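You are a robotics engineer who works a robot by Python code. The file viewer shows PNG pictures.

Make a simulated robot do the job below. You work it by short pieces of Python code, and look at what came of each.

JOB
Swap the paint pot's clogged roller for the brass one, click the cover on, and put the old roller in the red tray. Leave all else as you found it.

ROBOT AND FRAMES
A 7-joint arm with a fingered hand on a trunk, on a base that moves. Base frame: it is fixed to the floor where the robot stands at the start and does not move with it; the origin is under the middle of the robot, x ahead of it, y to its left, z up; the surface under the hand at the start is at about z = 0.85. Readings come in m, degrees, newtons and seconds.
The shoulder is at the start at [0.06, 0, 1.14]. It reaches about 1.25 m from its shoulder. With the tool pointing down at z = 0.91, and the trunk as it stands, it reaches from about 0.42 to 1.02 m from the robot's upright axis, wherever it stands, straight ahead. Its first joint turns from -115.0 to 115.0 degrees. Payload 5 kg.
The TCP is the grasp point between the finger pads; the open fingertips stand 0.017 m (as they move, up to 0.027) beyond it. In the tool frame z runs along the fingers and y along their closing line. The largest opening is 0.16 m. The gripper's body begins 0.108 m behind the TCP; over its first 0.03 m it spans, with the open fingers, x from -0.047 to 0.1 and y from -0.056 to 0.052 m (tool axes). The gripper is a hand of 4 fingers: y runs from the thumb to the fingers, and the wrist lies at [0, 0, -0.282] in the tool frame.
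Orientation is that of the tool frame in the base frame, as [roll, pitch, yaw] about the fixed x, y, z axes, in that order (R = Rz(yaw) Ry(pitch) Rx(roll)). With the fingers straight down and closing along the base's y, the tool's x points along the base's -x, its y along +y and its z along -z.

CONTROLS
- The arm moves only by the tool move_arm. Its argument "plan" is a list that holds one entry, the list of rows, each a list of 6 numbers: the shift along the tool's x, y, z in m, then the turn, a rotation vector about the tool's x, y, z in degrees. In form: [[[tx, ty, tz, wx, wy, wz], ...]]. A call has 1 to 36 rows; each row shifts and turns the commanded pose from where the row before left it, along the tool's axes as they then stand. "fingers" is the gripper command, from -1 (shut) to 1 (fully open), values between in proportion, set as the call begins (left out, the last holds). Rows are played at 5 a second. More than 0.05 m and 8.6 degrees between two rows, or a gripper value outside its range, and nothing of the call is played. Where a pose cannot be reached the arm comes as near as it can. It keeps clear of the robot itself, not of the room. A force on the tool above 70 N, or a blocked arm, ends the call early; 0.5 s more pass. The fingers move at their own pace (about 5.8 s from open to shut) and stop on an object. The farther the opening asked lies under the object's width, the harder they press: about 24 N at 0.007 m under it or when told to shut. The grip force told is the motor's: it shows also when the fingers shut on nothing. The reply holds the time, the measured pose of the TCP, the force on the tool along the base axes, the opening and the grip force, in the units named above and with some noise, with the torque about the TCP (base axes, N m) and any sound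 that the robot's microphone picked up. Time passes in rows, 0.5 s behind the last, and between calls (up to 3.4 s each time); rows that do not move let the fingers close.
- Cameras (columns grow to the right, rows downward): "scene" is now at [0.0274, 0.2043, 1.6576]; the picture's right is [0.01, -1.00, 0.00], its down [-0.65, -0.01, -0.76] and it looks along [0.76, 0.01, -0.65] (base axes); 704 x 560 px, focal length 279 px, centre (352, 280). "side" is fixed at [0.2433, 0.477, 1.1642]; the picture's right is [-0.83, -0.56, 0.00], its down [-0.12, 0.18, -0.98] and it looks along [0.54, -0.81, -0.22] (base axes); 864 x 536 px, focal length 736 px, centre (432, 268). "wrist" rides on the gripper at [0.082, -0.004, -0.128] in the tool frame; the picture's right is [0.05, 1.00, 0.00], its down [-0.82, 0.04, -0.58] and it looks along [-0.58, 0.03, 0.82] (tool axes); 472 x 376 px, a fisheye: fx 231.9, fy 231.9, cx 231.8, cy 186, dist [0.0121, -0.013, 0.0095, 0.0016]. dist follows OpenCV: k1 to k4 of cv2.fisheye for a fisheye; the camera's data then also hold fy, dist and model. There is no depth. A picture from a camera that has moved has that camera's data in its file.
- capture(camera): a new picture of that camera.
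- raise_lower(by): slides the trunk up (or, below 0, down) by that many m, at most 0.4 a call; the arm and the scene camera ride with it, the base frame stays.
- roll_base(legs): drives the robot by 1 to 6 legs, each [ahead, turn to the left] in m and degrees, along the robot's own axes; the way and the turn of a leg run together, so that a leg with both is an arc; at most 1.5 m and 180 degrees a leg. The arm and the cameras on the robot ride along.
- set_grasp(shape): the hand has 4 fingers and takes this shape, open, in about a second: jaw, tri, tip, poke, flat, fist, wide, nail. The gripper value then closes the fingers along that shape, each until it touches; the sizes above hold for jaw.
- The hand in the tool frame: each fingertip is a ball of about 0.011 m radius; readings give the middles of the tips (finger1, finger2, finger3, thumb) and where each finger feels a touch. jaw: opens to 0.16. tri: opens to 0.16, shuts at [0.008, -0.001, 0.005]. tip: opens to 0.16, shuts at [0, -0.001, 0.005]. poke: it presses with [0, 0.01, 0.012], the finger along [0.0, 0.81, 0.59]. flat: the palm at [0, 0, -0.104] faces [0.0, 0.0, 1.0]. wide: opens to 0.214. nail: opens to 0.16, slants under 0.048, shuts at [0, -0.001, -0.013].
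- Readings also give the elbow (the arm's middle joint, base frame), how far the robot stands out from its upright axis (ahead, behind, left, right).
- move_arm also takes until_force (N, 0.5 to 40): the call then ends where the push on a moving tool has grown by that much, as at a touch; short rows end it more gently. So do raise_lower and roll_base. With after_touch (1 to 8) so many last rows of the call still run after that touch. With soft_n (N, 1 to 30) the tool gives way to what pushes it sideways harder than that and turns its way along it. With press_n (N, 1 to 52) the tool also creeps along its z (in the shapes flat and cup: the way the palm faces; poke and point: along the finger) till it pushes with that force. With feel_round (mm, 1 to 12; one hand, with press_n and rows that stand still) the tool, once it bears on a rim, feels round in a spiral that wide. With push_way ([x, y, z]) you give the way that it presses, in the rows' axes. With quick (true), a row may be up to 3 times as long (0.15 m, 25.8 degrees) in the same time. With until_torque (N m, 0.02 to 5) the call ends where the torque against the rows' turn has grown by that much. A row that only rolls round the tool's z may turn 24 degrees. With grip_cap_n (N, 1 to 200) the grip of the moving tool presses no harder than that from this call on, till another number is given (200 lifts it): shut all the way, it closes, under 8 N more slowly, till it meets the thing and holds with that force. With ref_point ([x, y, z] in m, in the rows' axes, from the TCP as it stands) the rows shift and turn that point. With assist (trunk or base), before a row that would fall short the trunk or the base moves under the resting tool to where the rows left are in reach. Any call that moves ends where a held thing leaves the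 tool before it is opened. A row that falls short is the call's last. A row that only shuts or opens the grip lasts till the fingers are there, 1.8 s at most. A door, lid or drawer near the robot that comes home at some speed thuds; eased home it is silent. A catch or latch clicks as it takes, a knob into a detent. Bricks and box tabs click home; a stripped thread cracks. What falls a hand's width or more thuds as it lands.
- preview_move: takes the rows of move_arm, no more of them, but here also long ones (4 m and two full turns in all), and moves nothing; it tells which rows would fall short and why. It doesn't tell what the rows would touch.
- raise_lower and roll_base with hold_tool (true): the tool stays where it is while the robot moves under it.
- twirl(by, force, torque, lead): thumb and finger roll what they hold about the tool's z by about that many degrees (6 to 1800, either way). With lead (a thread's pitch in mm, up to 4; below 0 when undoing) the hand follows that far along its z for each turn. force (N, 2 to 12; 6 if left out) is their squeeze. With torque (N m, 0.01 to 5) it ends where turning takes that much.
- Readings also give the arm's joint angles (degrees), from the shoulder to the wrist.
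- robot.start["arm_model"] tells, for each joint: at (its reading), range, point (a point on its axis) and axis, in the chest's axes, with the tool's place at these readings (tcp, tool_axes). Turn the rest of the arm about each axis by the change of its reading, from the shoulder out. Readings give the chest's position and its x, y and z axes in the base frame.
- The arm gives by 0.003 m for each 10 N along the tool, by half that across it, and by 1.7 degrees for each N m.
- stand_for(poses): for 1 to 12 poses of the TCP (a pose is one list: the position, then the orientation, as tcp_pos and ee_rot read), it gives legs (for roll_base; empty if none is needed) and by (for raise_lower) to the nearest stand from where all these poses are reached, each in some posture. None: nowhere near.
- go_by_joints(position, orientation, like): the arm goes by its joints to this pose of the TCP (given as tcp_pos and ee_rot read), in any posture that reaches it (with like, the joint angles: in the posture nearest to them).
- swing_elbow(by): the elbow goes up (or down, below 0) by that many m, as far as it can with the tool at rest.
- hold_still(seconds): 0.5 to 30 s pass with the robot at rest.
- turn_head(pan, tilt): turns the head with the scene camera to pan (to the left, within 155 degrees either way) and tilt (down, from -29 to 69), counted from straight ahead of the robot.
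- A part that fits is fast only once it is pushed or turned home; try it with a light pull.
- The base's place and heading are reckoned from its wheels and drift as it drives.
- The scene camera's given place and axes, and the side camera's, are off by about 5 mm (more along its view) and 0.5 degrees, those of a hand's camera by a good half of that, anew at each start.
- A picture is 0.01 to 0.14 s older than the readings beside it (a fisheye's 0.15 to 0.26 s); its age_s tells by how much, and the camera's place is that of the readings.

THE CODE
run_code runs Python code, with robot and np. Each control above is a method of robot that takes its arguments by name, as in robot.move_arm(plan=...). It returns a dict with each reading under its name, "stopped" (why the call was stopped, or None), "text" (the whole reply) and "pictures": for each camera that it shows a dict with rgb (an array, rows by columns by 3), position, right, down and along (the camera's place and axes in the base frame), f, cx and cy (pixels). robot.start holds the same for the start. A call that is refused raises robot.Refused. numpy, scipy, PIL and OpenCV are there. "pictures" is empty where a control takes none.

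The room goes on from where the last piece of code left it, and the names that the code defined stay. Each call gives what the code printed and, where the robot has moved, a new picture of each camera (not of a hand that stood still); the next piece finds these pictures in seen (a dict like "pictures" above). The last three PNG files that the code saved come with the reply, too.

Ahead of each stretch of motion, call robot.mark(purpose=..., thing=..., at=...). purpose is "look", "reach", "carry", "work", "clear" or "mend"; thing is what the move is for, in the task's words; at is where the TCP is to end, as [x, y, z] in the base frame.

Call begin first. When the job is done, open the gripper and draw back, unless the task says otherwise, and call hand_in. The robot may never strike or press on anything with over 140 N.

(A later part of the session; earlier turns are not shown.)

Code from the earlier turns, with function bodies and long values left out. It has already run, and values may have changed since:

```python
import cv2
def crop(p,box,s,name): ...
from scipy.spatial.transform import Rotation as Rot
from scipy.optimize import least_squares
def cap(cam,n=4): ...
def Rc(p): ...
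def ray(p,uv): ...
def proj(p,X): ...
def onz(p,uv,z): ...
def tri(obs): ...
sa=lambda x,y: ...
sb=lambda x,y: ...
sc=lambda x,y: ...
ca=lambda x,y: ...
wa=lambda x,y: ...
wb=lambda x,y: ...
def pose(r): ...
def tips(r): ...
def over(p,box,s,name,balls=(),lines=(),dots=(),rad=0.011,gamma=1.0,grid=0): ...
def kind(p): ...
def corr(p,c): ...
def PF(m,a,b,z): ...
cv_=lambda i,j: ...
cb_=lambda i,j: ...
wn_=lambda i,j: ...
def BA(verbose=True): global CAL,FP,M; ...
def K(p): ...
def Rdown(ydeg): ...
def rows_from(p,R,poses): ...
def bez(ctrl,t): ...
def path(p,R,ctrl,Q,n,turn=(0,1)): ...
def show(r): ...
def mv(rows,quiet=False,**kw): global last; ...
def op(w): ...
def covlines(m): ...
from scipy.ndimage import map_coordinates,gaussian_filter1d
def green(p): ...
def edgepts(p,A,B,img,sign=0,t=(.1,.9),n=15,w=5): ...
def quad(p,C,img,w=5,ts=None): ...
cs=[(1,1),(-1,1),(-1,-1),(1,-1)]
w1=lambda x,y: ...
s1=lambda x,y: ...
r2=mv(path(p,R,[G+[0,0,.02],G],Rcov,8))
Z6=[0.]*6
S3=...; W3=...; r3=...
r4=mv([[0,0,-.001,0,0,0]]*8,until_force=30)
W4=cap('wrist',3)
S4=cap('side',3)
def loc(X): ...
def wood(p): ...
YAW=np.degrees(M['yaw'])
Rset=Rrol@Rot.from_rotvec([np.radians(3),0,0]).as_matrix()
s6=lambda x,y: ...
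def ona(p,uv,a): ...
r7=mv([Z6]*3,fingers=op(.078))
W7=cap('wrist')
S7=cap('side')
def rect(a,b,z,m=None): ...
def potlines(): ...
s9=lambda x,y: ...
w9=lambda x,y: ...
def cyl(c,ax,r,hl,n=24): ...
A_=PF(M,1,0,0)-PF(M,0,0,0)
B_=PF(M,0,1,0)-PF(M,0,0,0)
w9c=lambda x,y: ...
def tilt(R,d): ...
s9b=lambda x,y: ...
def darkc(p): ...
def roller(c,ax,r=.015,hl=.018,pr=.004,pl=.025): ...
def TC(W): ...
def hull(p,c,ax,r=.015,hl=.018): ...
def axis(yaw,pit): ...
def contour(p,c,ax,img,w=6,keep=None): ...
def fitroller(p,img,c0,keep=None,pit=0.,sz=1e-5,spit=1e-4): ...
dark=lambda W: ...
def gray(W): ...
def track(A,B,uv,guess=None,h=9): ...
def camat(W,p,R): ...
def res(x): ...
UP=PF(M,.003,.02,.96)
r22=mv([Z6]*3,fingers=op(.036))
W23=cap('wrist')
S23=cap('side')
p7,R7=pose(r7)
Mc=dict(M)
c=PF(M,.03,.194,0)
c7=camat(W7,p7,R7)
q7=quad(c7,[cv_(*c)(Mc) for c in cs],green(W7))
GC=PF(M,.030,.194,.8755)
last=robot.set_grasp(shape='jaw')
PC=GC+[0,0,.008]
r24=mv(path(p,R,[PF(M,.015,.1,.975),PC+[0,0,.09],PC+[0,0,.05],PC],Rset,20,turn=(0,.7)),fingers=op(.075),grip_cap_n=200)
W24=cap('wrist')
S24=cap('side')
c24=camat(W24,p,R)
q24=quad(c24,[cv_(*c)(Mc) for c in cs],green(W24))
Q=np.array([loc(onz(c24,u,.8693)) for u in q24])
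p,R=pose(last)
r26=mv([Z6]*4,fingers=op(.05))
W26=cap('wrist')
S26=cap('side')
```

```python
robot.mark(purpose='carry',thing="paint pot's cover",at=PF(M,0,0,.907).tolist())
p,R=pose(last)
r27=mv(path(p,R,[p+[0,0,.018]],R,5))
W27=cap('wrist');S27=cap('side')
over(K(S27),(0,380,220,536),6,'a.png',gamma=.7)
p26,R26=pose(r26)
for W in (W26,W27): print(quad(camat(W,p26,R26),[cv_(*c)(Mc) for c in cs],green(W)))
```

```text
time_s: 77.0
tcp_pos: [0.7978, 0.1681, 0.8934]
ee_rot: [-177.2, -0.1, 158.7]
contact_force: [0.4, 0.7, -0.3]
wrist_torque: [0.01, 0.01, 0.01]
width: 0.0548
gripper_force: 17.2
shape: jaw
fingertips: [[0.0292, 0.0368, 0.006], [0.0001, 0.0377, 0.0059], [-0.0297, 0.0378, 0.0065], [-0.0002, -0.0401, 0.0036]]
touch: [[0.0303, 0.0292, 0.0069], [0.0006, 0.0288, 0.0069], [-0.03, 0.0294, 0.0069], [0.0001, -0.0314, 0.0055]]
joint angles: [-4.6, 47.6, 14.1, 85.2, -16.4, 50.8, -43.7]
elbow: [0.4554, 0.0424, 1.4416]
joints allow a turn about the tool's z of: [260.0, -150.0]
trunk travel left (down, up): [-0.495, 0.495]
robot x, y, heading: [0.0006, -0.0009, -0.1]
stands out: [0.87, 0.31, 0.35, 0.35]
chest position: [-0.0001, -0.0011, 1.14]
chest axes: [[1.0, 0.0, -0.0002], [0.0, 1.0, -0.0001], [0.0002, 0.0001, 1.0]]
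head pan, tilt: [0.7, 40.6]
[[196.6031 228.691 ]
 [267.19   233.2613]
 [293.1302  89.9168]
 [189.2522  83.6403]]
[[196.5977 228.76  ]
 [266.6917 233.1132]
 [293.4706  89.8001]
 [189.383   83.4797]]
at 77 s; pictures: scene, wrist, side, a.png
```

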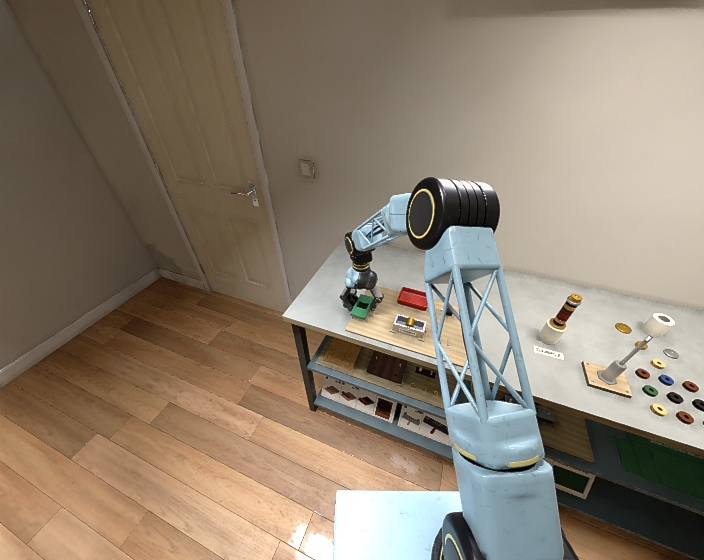

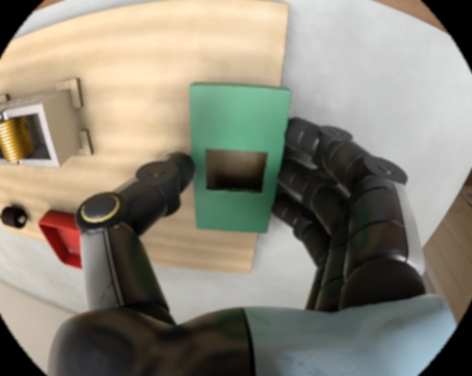

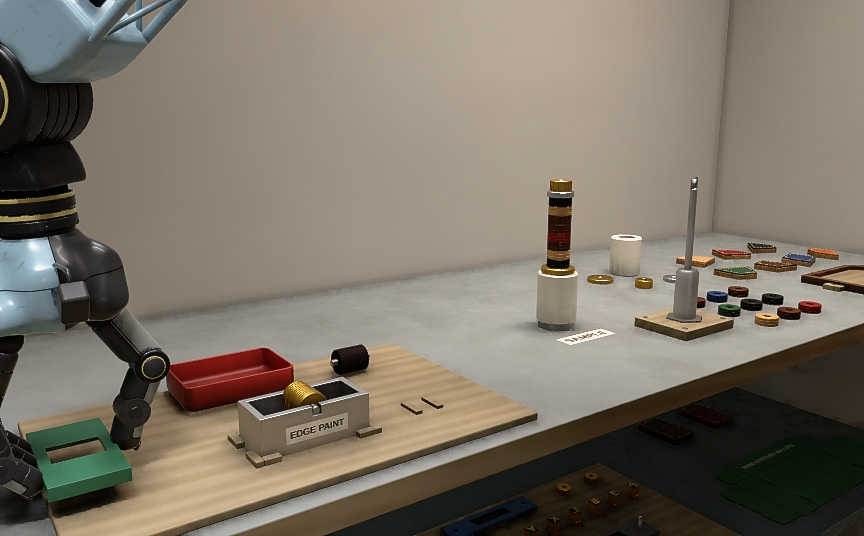

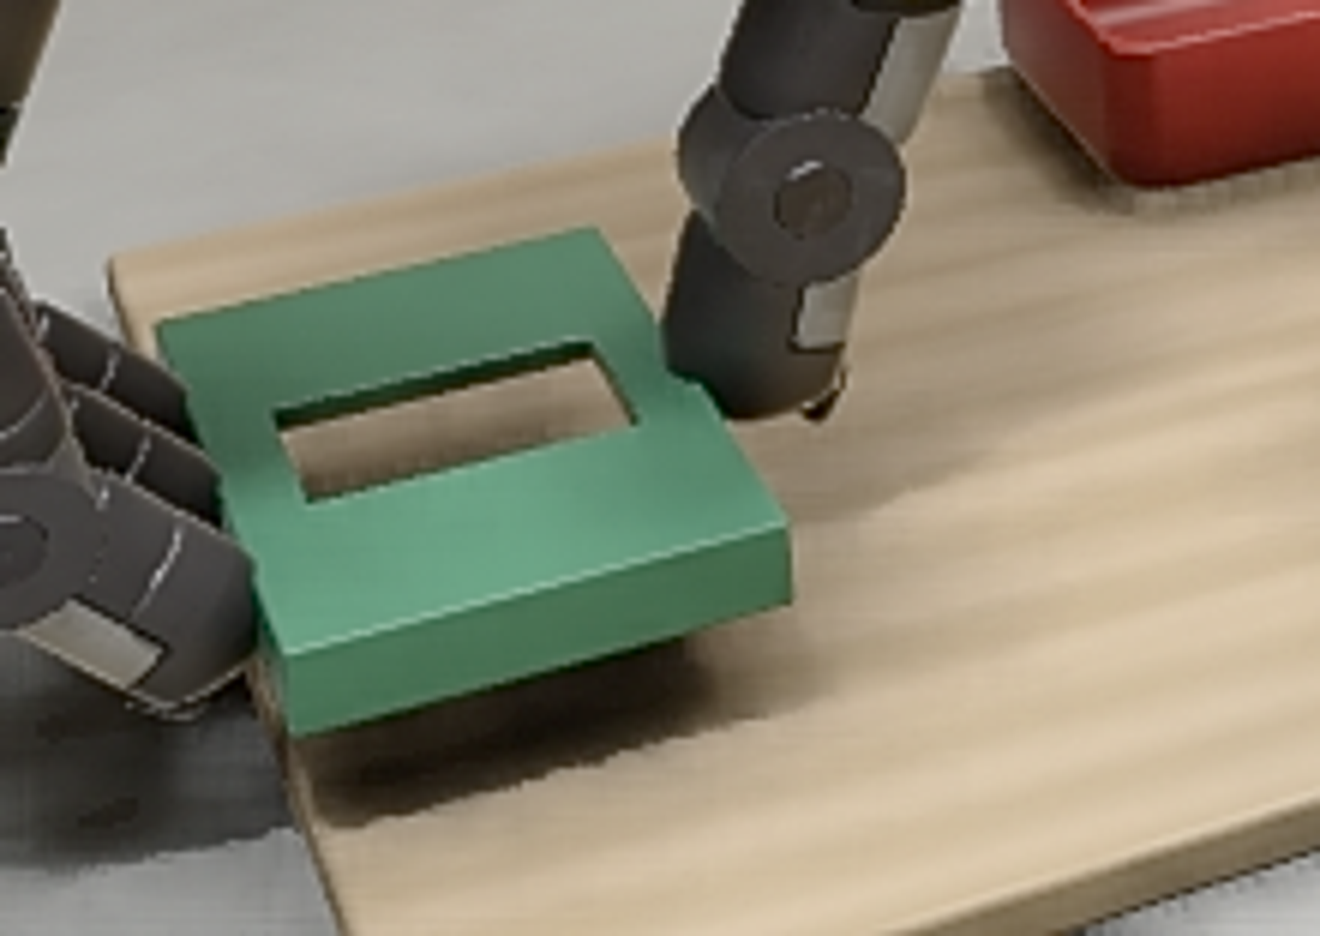

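```python
c26=camat(W27,p26,R26); q27=quad(c26,[cv_(*c)(Mc) for c in cs],green(W27)); Qw=np.array([onz(c26,u,.8693) for u in q27])
CT=R26.T@(Qw.mean(0)-p26); e=(Qw[0]+Qw[1]-Qw[2]-Qw[3]); cy=np.degrees(np.arctan2(e[1],e[0])); print(CT,cy,YAW)
Ron=Rot.from_euler('z',90+YAW-cy,degrees=True).as_matrix()@R26
GO=PF(M,0,0,M['zt'])-Ron@CT; PO=GO+[0,0,.013]
p,R=pose(last)
rows=path(p,R,[p+[0,0,.07],PO+[0,0,.08],PO+[0,0,.045],PO],Ron,24,turn=(.03,.78))
print(np.abs(rows).max(0))
q,Q=p.copy(),R.copy()
for row in rows:
    q=q+Q@row[:3]; Q=Q@Rot.from_rotvec(np.radians(row[3:])).as_matrix(); l=loc(q)
    assert not (.012<np.hypot(l[0],l[1])<.15 and l[2]<.94),l
robot.mark(purpose='carry',thing="paint pot's cover",at=GO.tolist())
r28=mv(rows); print(PO)
W28=cap('wrist');S28=cap('side')
Mh=dict(M);Mh['zt']+=.013
over(K(W28),(110,50,360,290),5,'a.png',lines=covlines(Mh))
over(K(S28),(200,300,420,490),5,'b.png',lines=covlines(Mh),gamma=.7)
```

```text
[-0.0001 -0.0007  0.0051] -21.404340968276674 -21.395328654227292
[0.0155 0.0102 0.0094 0.0131 0.3793 7.4873]
time_s: 82.1
tcp_pos: [0.6994, 0.0022, 0.9191]
ee_rot: [-177.0, 0.0, -111.3]
contact_force: [0.0, -0.5, 0.1]
wrist_torque: [0.04, -0.02, -0.04]
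width: 0.0548
gripper_force: 17.5
shape: jaw
fingertips: [[0.0292, 0.0368, 0.006], [0.0001, 0.0377, 0.0059], [-0.0297, 0.0378, 0.0065], [-0.0002, -0.0401, 0.0036]]
touch: [[0.0297, 0.0292, 0.0074], [-0.0008, 0.0291, 0.008], [-0.0301, 0.0288, 0.0063], [-0.0001, -0.0309, 0.0058]]
joint angles: [26.2, 37.8, 34.9, 109.1, -34.5, 40.8, -129.7]
elbow: [0.3683, -0.1264, 1.5154]
joints allow a turn about the tool's z of: [360.0, -60.0]
trunk travel left (down, up): [-0.495, 0.495]
robot x, y, heading: [0.0006, -0.0009, -0.1]
stands out: [0.785, 0.31, 0.35, 0.35]
chest position: [-0.0002, -0.0012, 1.14]
chest axes: [[1.0, 0.0, -0.0001], [0.0, 1.0, -0.0001], [0.0001, 0.0001, 1.0]]
head pan, tilt: [0.7, 40.6]
[0.699  0.0005 0.9192]
at 82 s; pictures: scene, wrist, side, a.png, b.png
```

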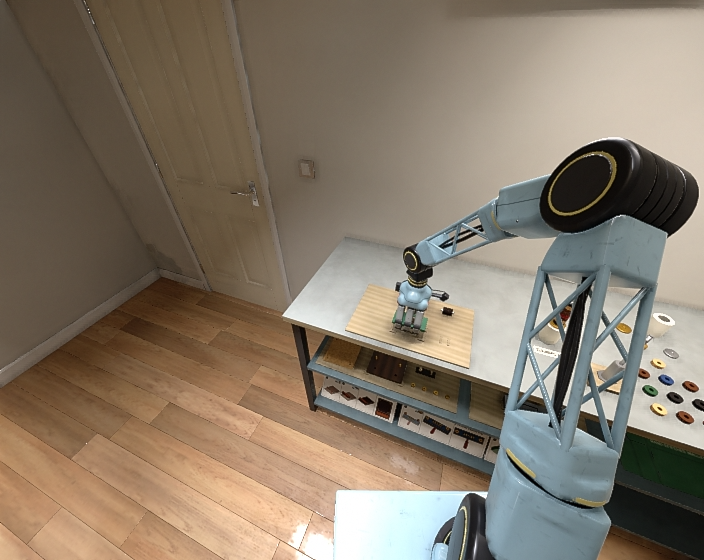

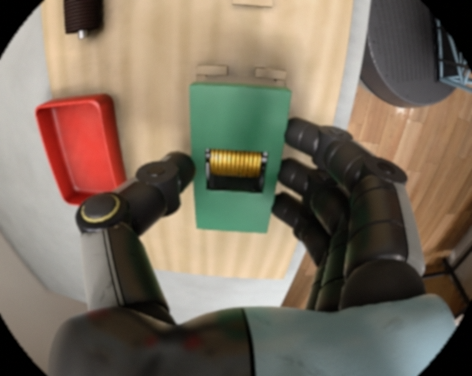

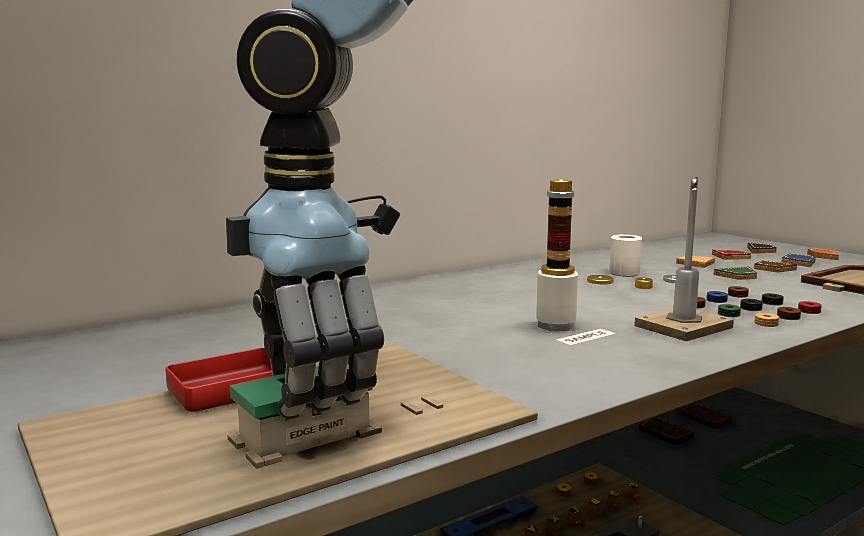

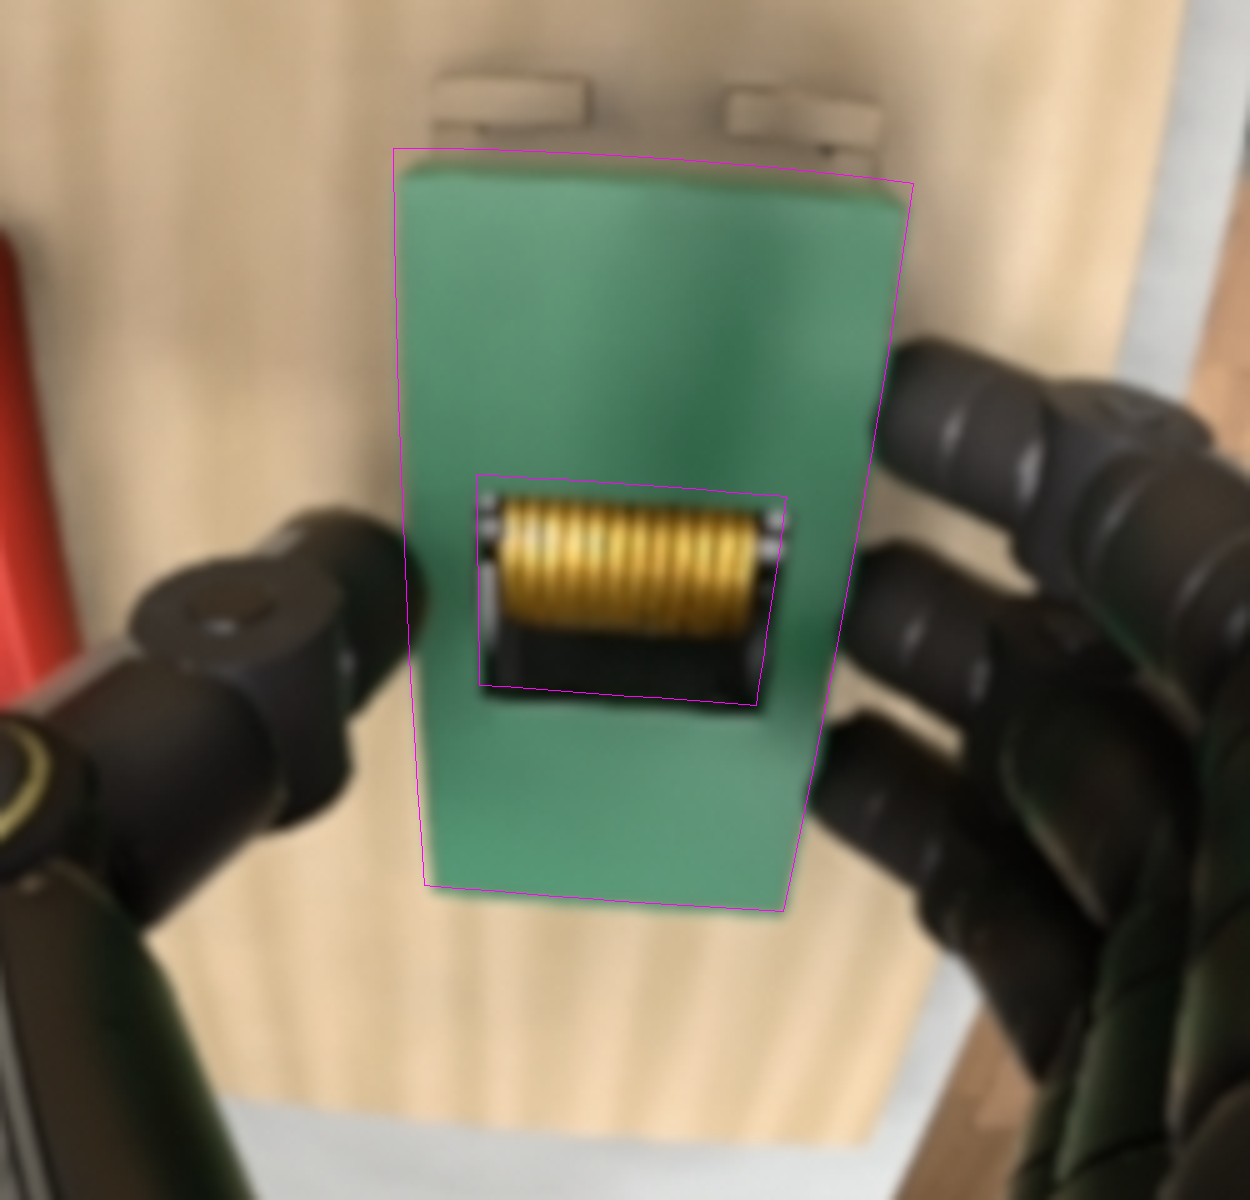

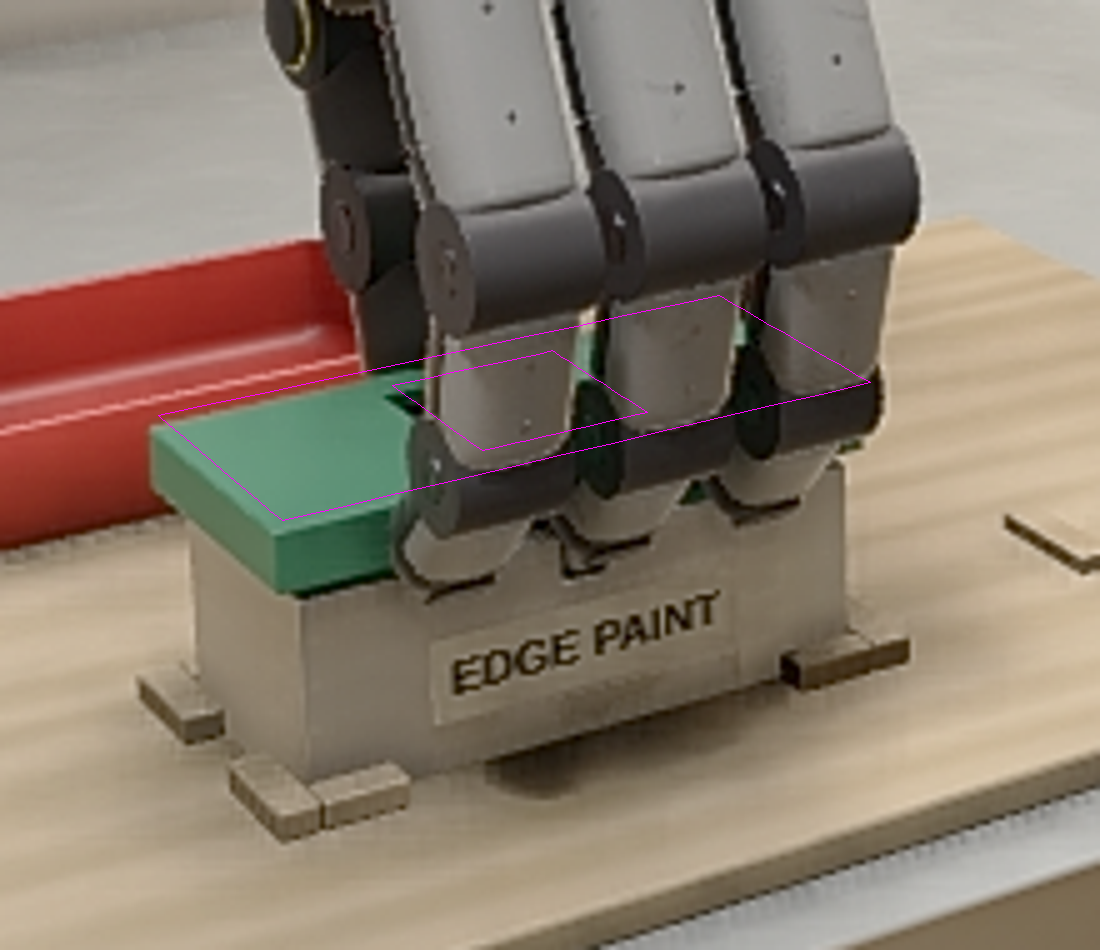

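```python
p3,R3=pose(r3); p3=(pose(r2)[0]+pose(r3)[0]+pose(r4)[0]-[0,0,.008])/3; c3=camat(W3,p3,R3)
p28,R28=pose(r28)
def warp_patch(cA,cB,X,h=8):
    # patch of picture A as camera B would see it, on the level plane through X
    u0=proj(cB,X); g=np.array([[u0+[i,j] for i in range(-h,h+1)] for j in range(-h,h+1)]).reshape(-1,2)
    ua=proj(cA,np.array([onz(cB,u,X[2]) for u in g]))
    return map_coordinates(gray(cA),[ua[:,1]-.5,ua[:,0]-.5],order=1).reshape(2*h+1,2*h+1).astype(np.float32),u0
def locate(cA,feats,W,p,R,h=6):
    x=np.zeros(6)
    for it in range(2):
        cB=camat(W,p+x[:3],R@Rot.from_rotvec(x[3:]).as_matrix()); X=[];U=[]
        for uv,z in feats:
            P_=onz(cA,uv,z); a,u0=warp_patch(cA,cB,P_,h); Wm=np.array([[1,0,u0[0]-.5-h],[0,1,u0[1]-.5-h]],np.float32)
            try: cc,Wm=cv2.findTransformECC(a,gray(W),Wm,cv2.MOTION_TRANSLATION,(3,100,1e-6),None,1)
            except Exception: continue
            if cc>.85: X.append(P_);U.append(Wm[:,2]+h+.5)
        X=np.array(X);U=np.array(U)
        s=least_squares(lambda x:np.r_[(proj(camat(W,p+x[:3],R@Rot.from_rotvec(x[3:]).as_matrix()),X)-U).ravel()/.3,x[3:]/.003],x,loss='soft_l1',x_scale=.001); x=s.x
    print(len(X),(s.fun[:-3]*.3).round(1),x[:3]@A_,x[:3]@B_,x[2],np.degrees(x[3:])); return p+x[:3],R@Rot.from_rotvec(x[3:]).as_matrix()
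F3=[((223,71),.862),((254,73),.862),((190,71),.862),((286,76),.862),((97,106),.87),((18,124),.884),((58,220),.884),((272,7),.86),((281,287),.858),((36,122),.87)]
p28v,R28v=locate(c3,F3,W28,p28,R28); c28=camat(W28,p28v,R28v)
hw,hl,ww,wl,hh=[M[k] for k in ('hw','hl','ww','wl','h')]
EW=[((hw,-.052,0),(hw,-.02,0)),((hw,.025,0),(hw,.052,0)),((-hw,-.054,0),(-hw,-.043,0)),((-hw,.042,0),(-hw,.053,0)),((-.022,hl,0),(.022,hl,0)),((-.022,-hl,-hh),(.022,-hl,-hh)),((-.012,wl,-.003),(.012,wl,-.003))]
ES=[((hw,.054,0),(hw,.025,0)),((hw,hl,-.003),(hw,hl,-.009)),((.024,hl,-hh),(-.024,hl,-hh)),((-hw,.053,-hh),(-hw,.042,-hh))]
ESg=[((.024,hl,0),(-.024,hl,0)),((-hw,.054,0),(-hw,.042,0)),((-hw,hl,-.003),(-hw,hl,-.009))]
RP=np.array([A_,B_,[0,0,1]]).T; O=PF(M,0,0,M['zt'])
def cw(x,v): return O+RP@(x[:3]+Rot.from_rotvec(x[3:]).apply(v))
def offs_(p,x,e,E):
    A,B=cw(x,e[0]),cw(x,e[1]); out=[]
    for u,pt in zip(np.linspace(0,1,len(E)),E):
        X=A+(B-A)*u; q=proj(p,X); d=proj(p,X+(B-A)*.01)-q; d/=np.linalg.norm(d); out.append((pt-q)@[-d[1],d[0]])
    return np.array(out)
gch=lambda p:np.asarray(p['rgb'])[...,1].astype(float)
def coverfit(cW,S,x0):
    sets=[(c3,cW,e,green,3.5) for e in EW]+[(K(S3),K(S),e,green,2.5) for e in ES]+[(K(S3),K(S),e,gch,2.5) for e in ESg]
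    x=np.array(x0,float)
    for it in range(2):
        D=[]
        for a,b,e,f,w in sets:
            z=np.zeros(6); Ea=edgepts(a,cw(z,e[0]),cw(z,e[1]),f(a),t=(0,1),n=7,w=w); Eb=edgepts(b,cw(x,e[0]),cw(x,e[1]),f(b),t=(0,1),n=7,w=w)
            D.append((b,e,Eb,offs_(a,z,e,Ea)))
        s=least_squares(lambda x:np.concatenate([(offs_(b,x,e,Eb)-o)/.3 for b,e,Eb,o in D]+[x[3:]/.02]),x,loss='soft_l1',x_scale=[.001]*3+[.02]*3); x=s.x
    print('cover offset mm',(x[:3]*1000).round(2),'deg',np.degrees(x[3:]).round(2),(s.fun[:-3].reshape(-1,7).mean(1)*.3).round(2)); return x
x28=coverfit(c28,S28,[0,.002,.0115,0,0,0])
_=coverfit(camat(W4,*locate(c3,F3,W4,*pose(r4))),S4,[0,0,.008,0,0,0])
```

```text
9 [ 0.8  0.2  0.1 -0.5 -0.1  0.2 -0.5  0.1 -0.1 -0.7 -0.2 -0.  -0.1 -0.   0.2 -0.1  0.2  0.5] 0.0003517859299935872 -7.648103900931915e-05 -0.0008817370233972774 [ 0.1715  0.0529 -0.1851]
cover offset mm [-0.69  1.74 11.04] deg [0.25 0.09 0.23] [-0.01 -0.17  0.04 -0.01  0.28  0.12 -0.14 -0.08  0.07  0.06  0.19 -0.07 -0.28  0.26]
10 [ 0.2 -0.2 -0.2  0.   0.1 -0.2 -0.1  0.3  0.1  0.  -0.1 -0.  -0.1 -0.1 -0.  -0.   0.1 -0.   0.   0.2] -0.0003052184601472603 5.997822617108566e-05 -0.0005349519178245379 [ 0.1058 -0.0163 -0.0149]
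cover offset mm [-0.85  0.03  7.82] deg [ 0.35  0.01 -0.09] [-0.04 -0.29  0.03  0.01  0.56  0.17 -0.06 -0.22  0.2   0.08 -0.11  0.05 -0.14  0.2 ]
at 82 s; pictures: none, as the robot has not moved
```

```python
p,R=pose(r28); dxy=A_*.0005-B_*.0017; Rn=Rot.from_euler('z',-.2,degrees=True).as_matrix()@R
r29=mv(rows_from(p,R,[(p+dxy*a+[0,0,-z],Rn) for a,z in ((.6,.0003),(1,.001),(1,.002),(1,.003),(1,.004),(1,.0055),(1,.007),(1,.0085),(1,.0095),(1,.0105),(1,.0115),(1,.0125))]),until_force=5)
W29=cap('wrist');S29=cap('side')
x29=coverfit(camat(W29,*locate(c3,F3,W29,*pose(r29))),S29,[0,0,max(0,pose(r29)[0][2]-p[2]+.011),0,0,0])
over(K(S29),(200,300,420,490),5,'b.png',lines=covlines(M),gamma=.7)
```

```text
time_s: 85.3
tcp_pos: [0.6986, 0.0001, 0.9076]
ee_rot: [-177.0, 0.0, -111.3]
contact_force: [-0.1, -0.6, 1.8]
wrist_torque: [-0.04, 0.01, 0.01]
width: 0.0548
gripper_force: 17.4
shape: jaw
fingertips: [[0.0292, 0.0368, 0.006], [0.0002, 0.0365, 0.0062], [-0.0297, 0.0378, 0.0065], [-0.0002, -0.0401, 0.0036]]
touch: [[0.0295, 0.0293, 0.0072], [-0.0001, 0.0288, 0.0066], [-0.0294, 0.0296, 0.0063], [0.0002, -0.0308, 0.0054]]
joint angles: [25.8, 38.5, 34.2, 109.3, -35.2, 39.9, -129.2]
elbow: [0.3764, -0.1244, 1.5071]
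joints allow a turn about the tool's z of: [360.0, -70.0]
trunk travel left (down, up): [-0.495, 0.495]
robot x, y, heading: [0.0006, -0.0009, -0.1]
stands out: [0.784, 0.31, 0.35, 0.35]
chest position: [-0.0002, -0.0013, 1.14]
chest axes: [[1.0, 0.0, 0.0], [0.0, 1.0, 0.0], [0.0, 0.0, 1.0]]
head pan, tilt: [0.7, 40.6]
stopped in row 12: the force on the tool changed by as much as was asked; the commanded pose now lies on the row's line, as far along as the tool got
9 [ 0.  -0.1  0.4 -0.2  0.   0.1 -0.2 -0.  -0.   0.   0.1 -0.  -0.2  0.  -0.1 -0.1 -0.   0.3] 0.0006543488332641659 0.00029098627814961377 0.00046459144533839017 [ 0.1412  0.0874 -0.1361]
cover offset mm [-0.27 -0.34  0.91] deg [0.33 0.18 0.15] [ 0.05 -0.12 -0.06 -0.04  0.09 -0.01  0.31 -0.16  0.16  0.1  -0.03  0.06 -0.16  0.03]
at 85 s; pictures: scene, wrist, side, b.png
```

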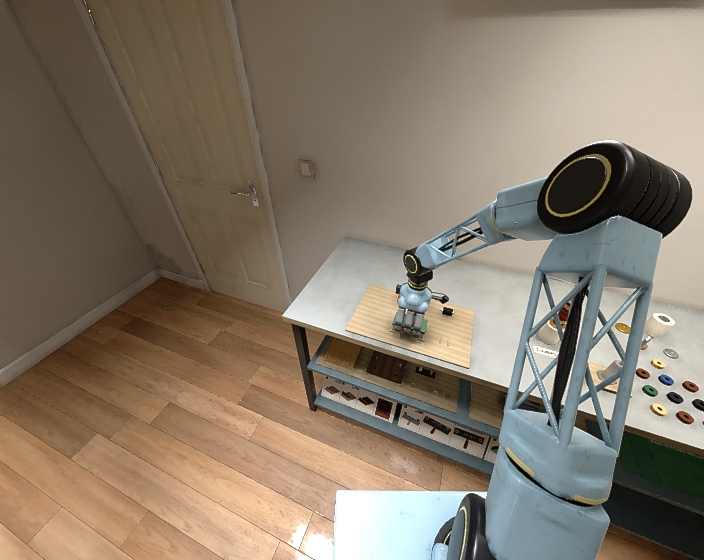

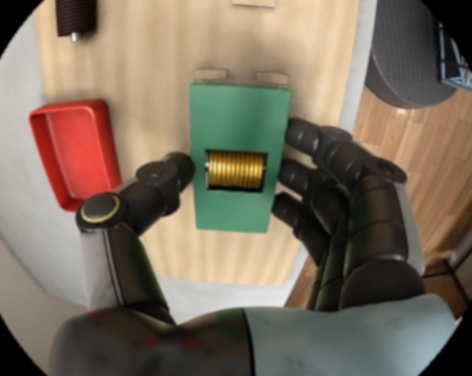

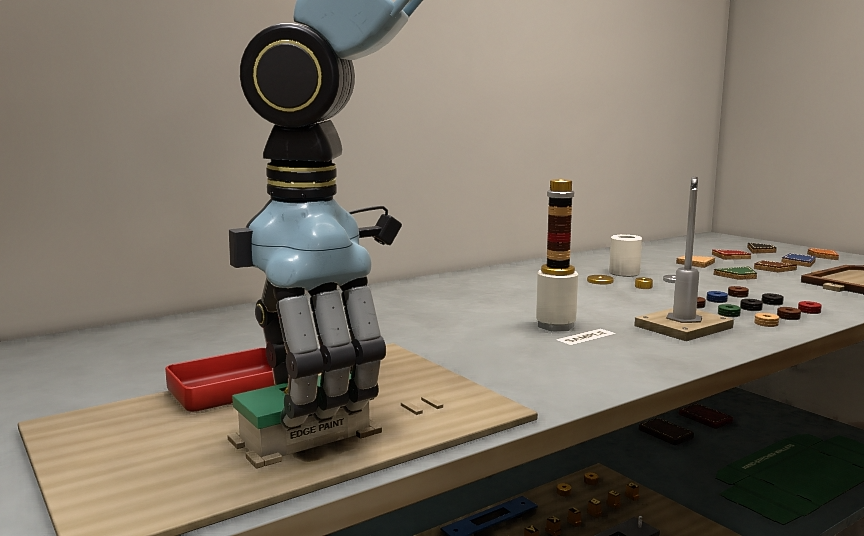

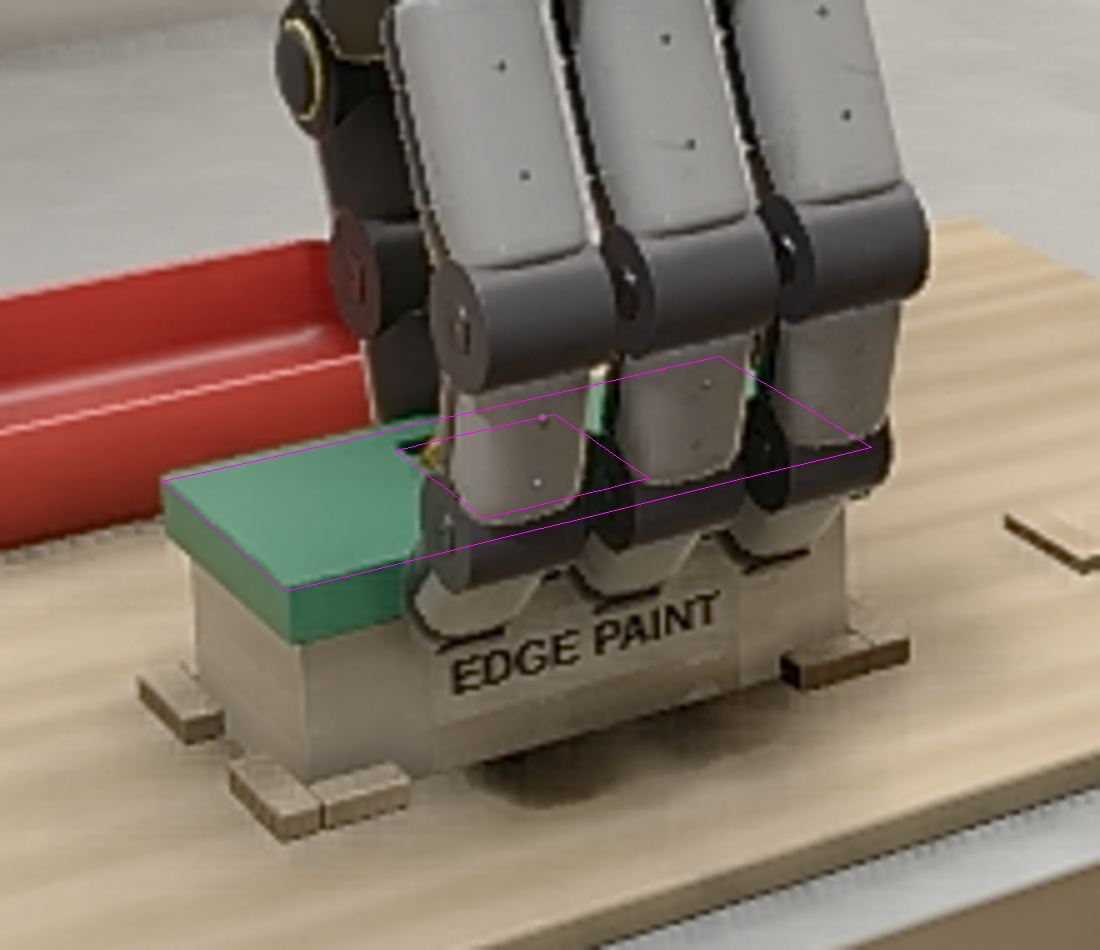

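```python
p,R=pose(r29)
robot.mark(purpose='work',thing="paint pot's cover",at=(p+[0,0,-.001]).tolist())
r30=mv(rows_from(p,R,[(p+(A_*.0001+B_*.0002)+[0,0,-z],R) for z in (.001,.002,.003,.004,.005,.0055,.0055)]),until_force=20)
W30=cap('wrist');S30=cap('side')
x30=coverfit(camat(W30,*locate(c3,F3,W30,*pose(r30))),S30,[0,0,0,0,0,0])
over(K(S30),(200,300,420,490),5,'b.png',lines=covlines(M),gamma=.7)
```

```text
time_s: 86.9
tcp_pos: [0.6988, 0.0008, 0.9063]
ee_rot: [-177.0, 0.0, -111.3]
contact_force: [-0.8, -0.7, 12.4]
wrist_torque: [0.03, 0.04, -0.02]
width: 0.0552
gripper_force: 18.2
shape: jaw
fingertips: [[0.0292, 0.0368, 0.006], [0.0002, 0.0365, 0.0062], [-0.0298, 0.0366, 0.0055], [-0.0003, -0.0405, 0.0036]]
touch: [[0.0302, 0.0286, 0.0067], [0.0003, 0.0282, 0.0055], [-0.0294, 0.0292, 0.0055], [-0.0002, -0.0317, 0.0038]]
joint angles: [25.7, 38.7, 34.1, 109.3, -35.3, 39.7, -129.1]
elbow: [0.3769, -0.1256, 1.5093]
joints allow a turn about the tool's z of: [360.0, -70.0]
trunk travel left (down, up): [-0.495, 0.495]
robot x, y, heading: [0.0006, -0.0009, -0.1]
stands out: [0.784, 0.31, 0.35, 0.35]
chest position: [-0.0005, -0.0001, 1.1393]
chest axes: [[1.0, 0.0, 0.0005], [0.0, 1.0, 0.0], [-0.0005, 0.0, 1.0]]
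head pan, tilt: [0.7, 40.6]
10 [ 0.   0.  -0.1 -0.4  0.2 -0.2  0.   0.2  0.   0.2  0.  -0.   0.1 -0.  -0.  -0.  -0.1 -0.  -0.1  0.3] 0.0008814162561307026 -0.00035800332358695966 0.0002786017226822958 [ 0.0738  0.0444 -0.2006]
cover offset mm [-0.04 -0.2   0.48] deg [ 0.43 -0.26  0.19] [ 0.01 -0.06 -0.04 -0.02  0.04  0.03  0.27 -0.13  0.21  0.08 -0.05  0.07 -0.09 -0.08]
at 87 s; pictures: scene, wrist, side, b.png
```

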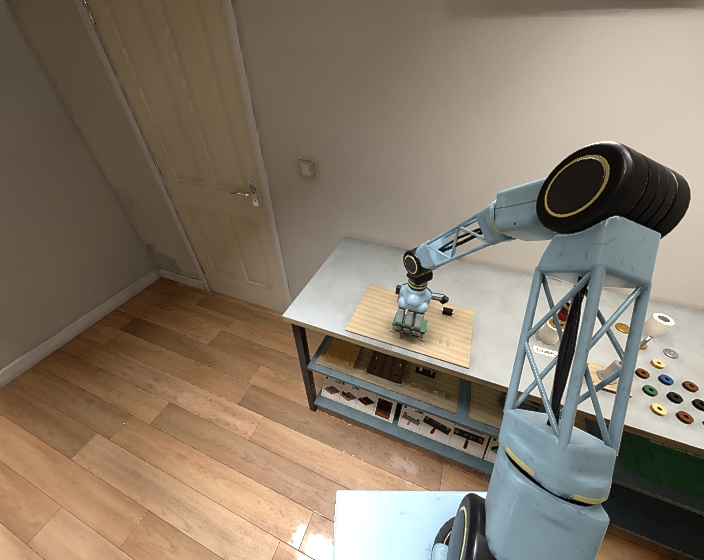

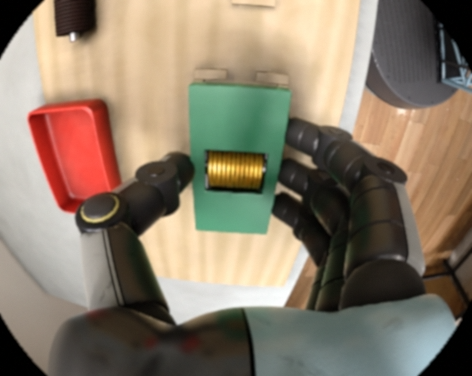

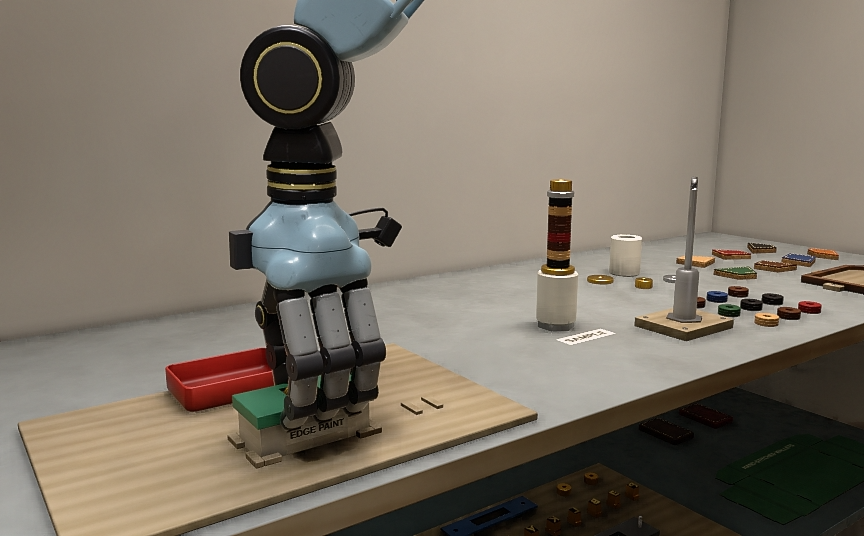

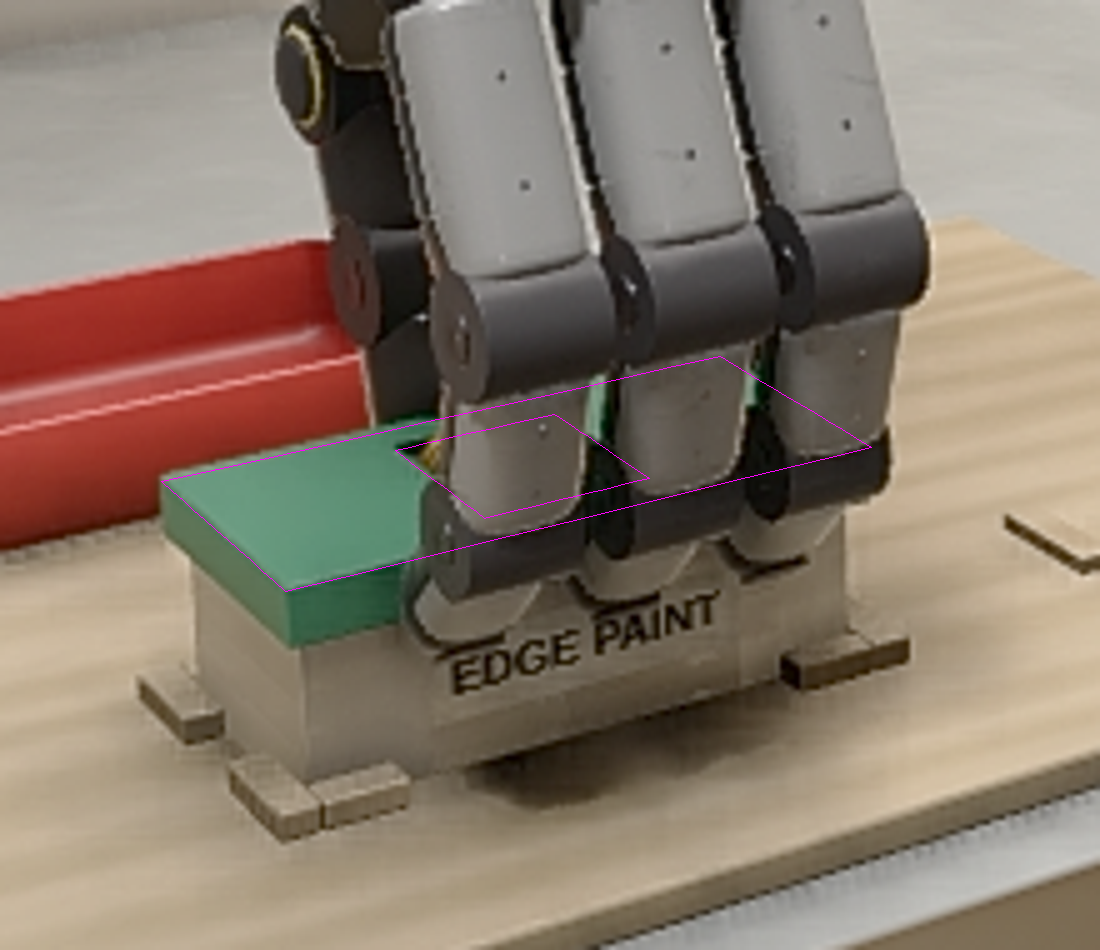

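```python
p,R=pose(r30)
r31=mv(rows_from(p,R,[(p+[0,0,-z],R) for z in (.0005,.0015,.0025,.0035,.0045,.0045,.0045)]),fingers=op(.045),until_force=18)
W31=cap('wrist');S31=cap('side')
x31=coverfit(camat(W31,*locate(c3,F3,W31,*pose(r31))),S31,[0,0,0,0,0,0])
over(K(S31),(200,300,420,490),5,'b.png',lines=covlines(M),gamma=.7)
```

```text
time_s: 88.5
tcp_pos: [0.6993, 0.0005, 0.905]
ee_rot: [-177.1, 0.1, -111.2]
contact_force: [-0.8, -1.0, 19.1]
mean force: [-1.51, -1.08, 19.45]
wrist_torque: [0.08, 0.15, -0.02]
width: 0.0556
gripper_force: 23.9
shape: jaw
fingertips: [[0.0292, 0.0368, 0.006], [0.0003, 0.0367, 0.0053], [-0.0298, 0.0366, 0.0055], [-0.0003, -0.0405, 0.0036]]
touch: [[0.0292, 0.0286, 0.0061], [0.0008, 0.0285, 0.0064], [-0.0304, 0.0293, 0.0055], [-0.0004, -0.031, 0.0033]]
joint angles: [25.7, 38.9, 34.1, 109.2, -35.4, 39.7, -129.1]
elbow: [0.3808, -0.1264, 1.5041]
joints allow a turn about the tool's z of: [360.0, -70.0]
trunk travel left (down, up): [-0.495, 0.495]
robot x, y, heading: [0.0006, -0.0009, -0.1]
stands out: [0.784, 0.31, 0.35, 0.35]
chest position: [-0.0009, -0.0001, 1.1393]
chest axes: [[1.0, 0.0, 0.0009], [0.0, 1.0, 0.0], [-0.0009, 0.0, 1.0]]
head pan, tilt: [0.7, 40.6]
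heard: snap
10 [ 0.2  0.  -0.3 -0.5  0.1 -0.2  0.1  0.3  0.1  0.3 -0.  -0.   0.1 -0.  -0.1 -0.1 -0.2 -0.1 -0.1  0.1] 6.965019908486624e-05 -5.131945852109235e-05 -4.39534572283645e-05 [ 0.1188  0.0851 -0.0969]
cover offset mm [-0.14  0.06 -0.12] deg [0.14 0.03 0.23] [ 0.02 -0.14 -0.01 -0.04  0.11  0.12  0.11 -0.11  0.11  0.07 -0.03  0.09 -0.14  0.06]
at 89 s; pictures: scene, wrist, side, b.png
```

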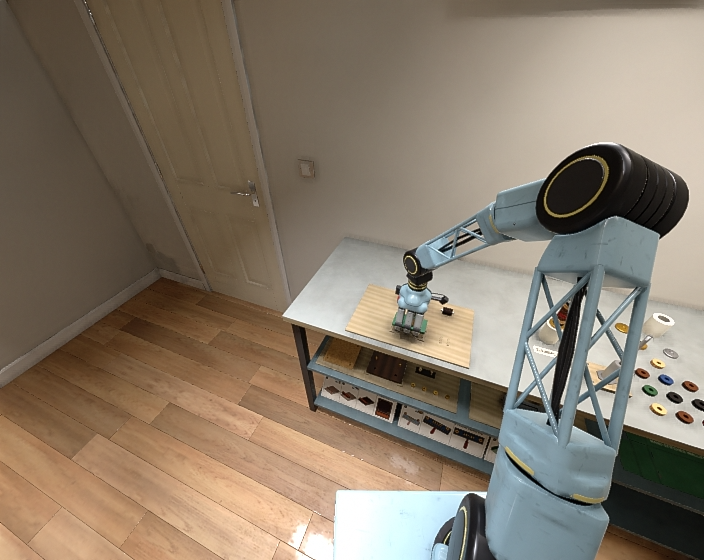

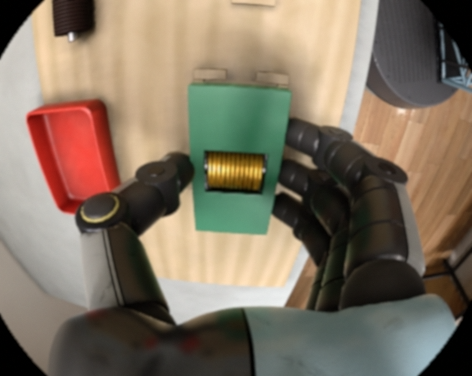

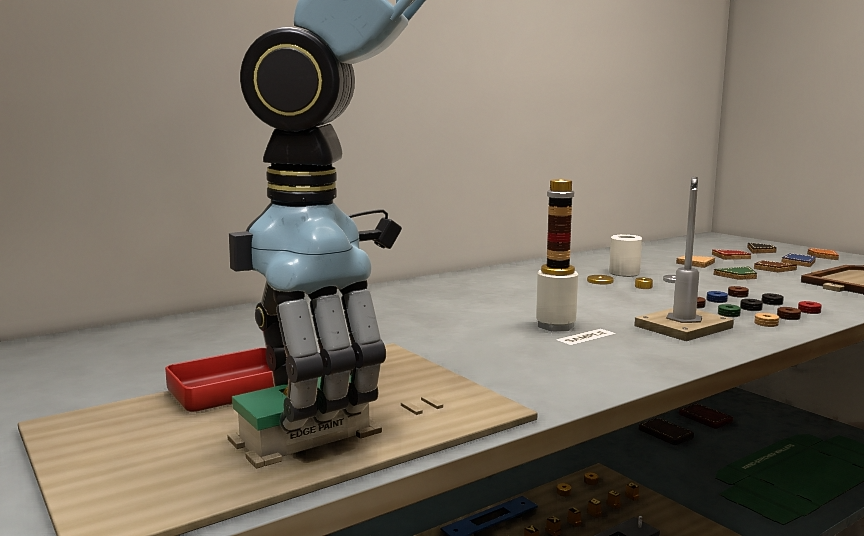

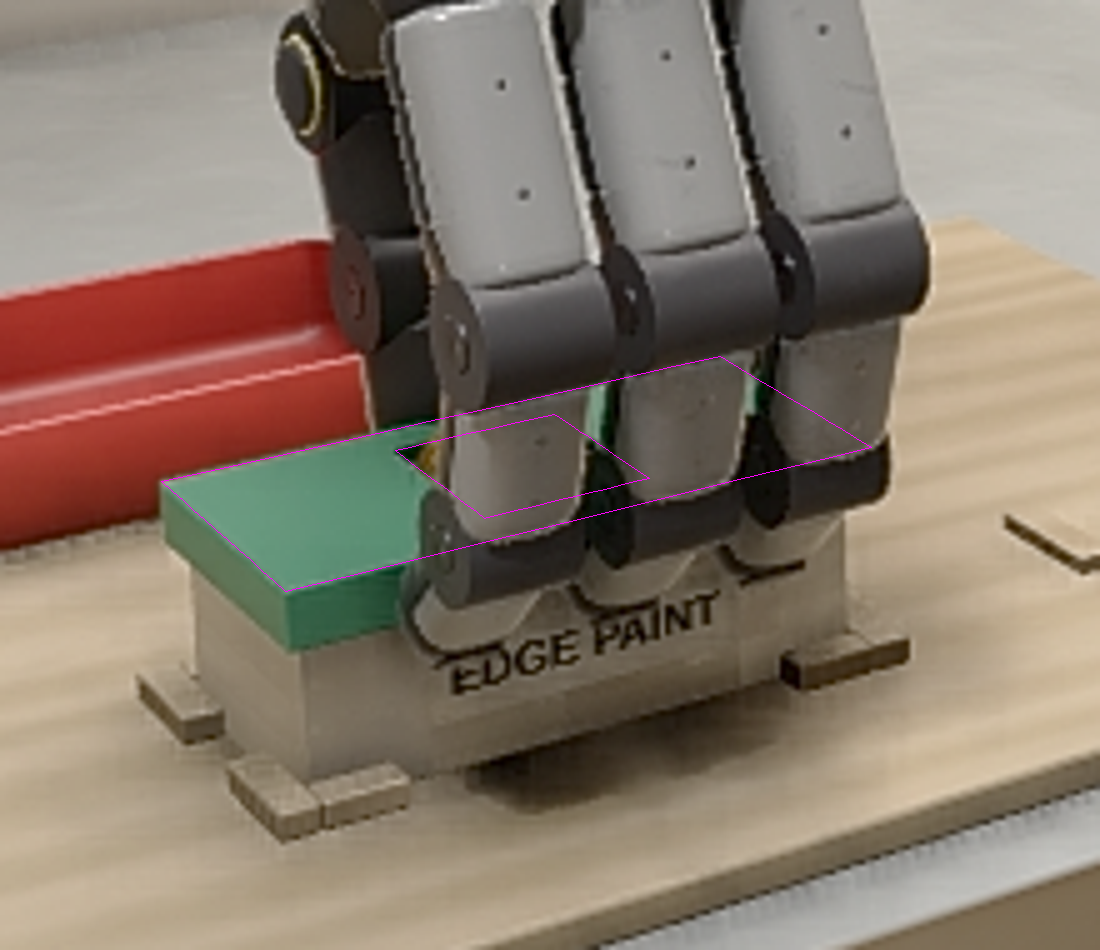

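```python
p,R=pose(r31)
robot.mark(purpose='work',thing="paint pot's cover",at=(p+[0,0,.001]).tolist())
r32=mv(rows_from(p,R,[(p+[0,0,z],R) for z in (.002,.004,.0055,.0065,.007,.007,.007,.007)]))
f=r32['mean force'][2]
if f>-2:
    dz=min(.0015,(f+2.8)*.00034)
    r32=mv(rows_from(p,R,[(p+[0,0,z],R) for z in (dz/2,dz,dz,dz,dz)]))
W32=cap('wrist');S32=cap('side')
x32=coverfit(camat(W32,*locate(c3,F3,W32,*pose(r32))),S32,[0,0,0,0,0,0])
```

```text
time_s: 90.2
tcp_pos: [0.698, 0.0009, 0.9061]
ee_rot: [-176.8, 0.1, -111.2]
contact_force: [0.2, -0.4, 5.9]
mean force: [-0.58, -0.37, 5.15]
wrist_torque: [0.04, -0.02, -0.04]
width: 0.0556
gripper_force: 24.0
shape: jaw
fingertips: [[0.0292, 0.0368, 0.006], [-0.0001, 0.037, 0.006], [-0.0298, 0.0366, 0.0055], [-0.0003, -0.0405, 0.0036]]
touch: [[0.0299, 0.0286, 0.0059], [-0.0002, 0.0287, 0.0057], [-0.0302, 0.0289, 0.0059], [0.0005, -0.0312, 0.005]]
joint angles: [25.7, 38.7, 34.1, 109.4, -35.4, 39.6, -129.1]
elbow: [0.3768, -0.1274, 1.5066]
joints allow a turn about the tool's z of: [360.0, -70.0]
trunk travel left (down, up): [-0.495, 0.495]
robot x, y, heading: [0.0006, -0.0009, -0.1]
stands out: [0.784, 0.31, 0.35, 0.35]
chest position: [-0.0002, -0.0001, 1.1392]
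chest axes: [[1.0, 0.0, 0.0002], [0.0, 1.0, 0.0], [-0.0002, 0.0, 1.0]]
head pan, tilt: [0.7, 40.6]
time_s: 91.3
tcp_pos: [0.698, 0.0009, 0.9065]
ee_rot: [-176.8, 0.1, -111.2]
contact_force: [-0.7, -0.7, 0.3]
mean force: [-0.7, -0.47, 0.56]
wrist_torque: [0.03, -0.01, -0.02]
width: 0.0555
gripper_force: 24.1
shape: jaw
fingertips: [[0.0292, 0.0368, 0.006], [-0.0001, 0.037, 0.006], [-0.0298, 0.0366, 0.0055], [-0.0003, -0.0405, 0.0036]]
touch: [[0.0301, 0.0296, 0.0057], [-0.0001, 0.0288, 0.0058], [-0.0302, 0.0286, 0.0057], [0.0006, -0.0314, 0.0049]]
joint angles: [25.7, 38.6, 34.1, 109.4, -35.4, 39.6, -129.1]
elbow: [0.3754, -0.1277, 1.5078]
joints allow a turn about the tool's z of: [360.0, -70.0]
trunk travel left (down, up): [-0.495, 0.495]
robot x, y, heading: [0.0006, -0.0009, -0.1]
stands out: [0.784, 0.31, 0.35, 0.35]
chest position: [0.0007, -0.0009, 1.1397]
chest axes: [[1.0, 0.0, 0.0], [0.0, 1.0, 0.0], [0.0, 0.0, 1.0]]
head pan, tilt: [0.7, 40.6]
10 [ 0.1 -0.1 -0.   0.  -0.  -0.1 -0.   0.1 -0.   0.1  0.1 -0.   0.1 -0.1 -0.  -0.1 -0.1  0.  -0.1  0.2] 0.0015645755498764195 -1.1565849715587772e-05 2.3363703024053638e-05 [-0.0233  0.0645 -0.0665]
cover offset mm [-0.01  0.06 -0.18] deg [0.21 0.12 0.22] [ 0.03 -0.07 -0.05 -0.03  0.02  0.09  0.18 -0.12  0.17  0.11 -0.03  0.03 -0.05 -0.01]
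at 91 s; pictures: scene, wrist, side
```

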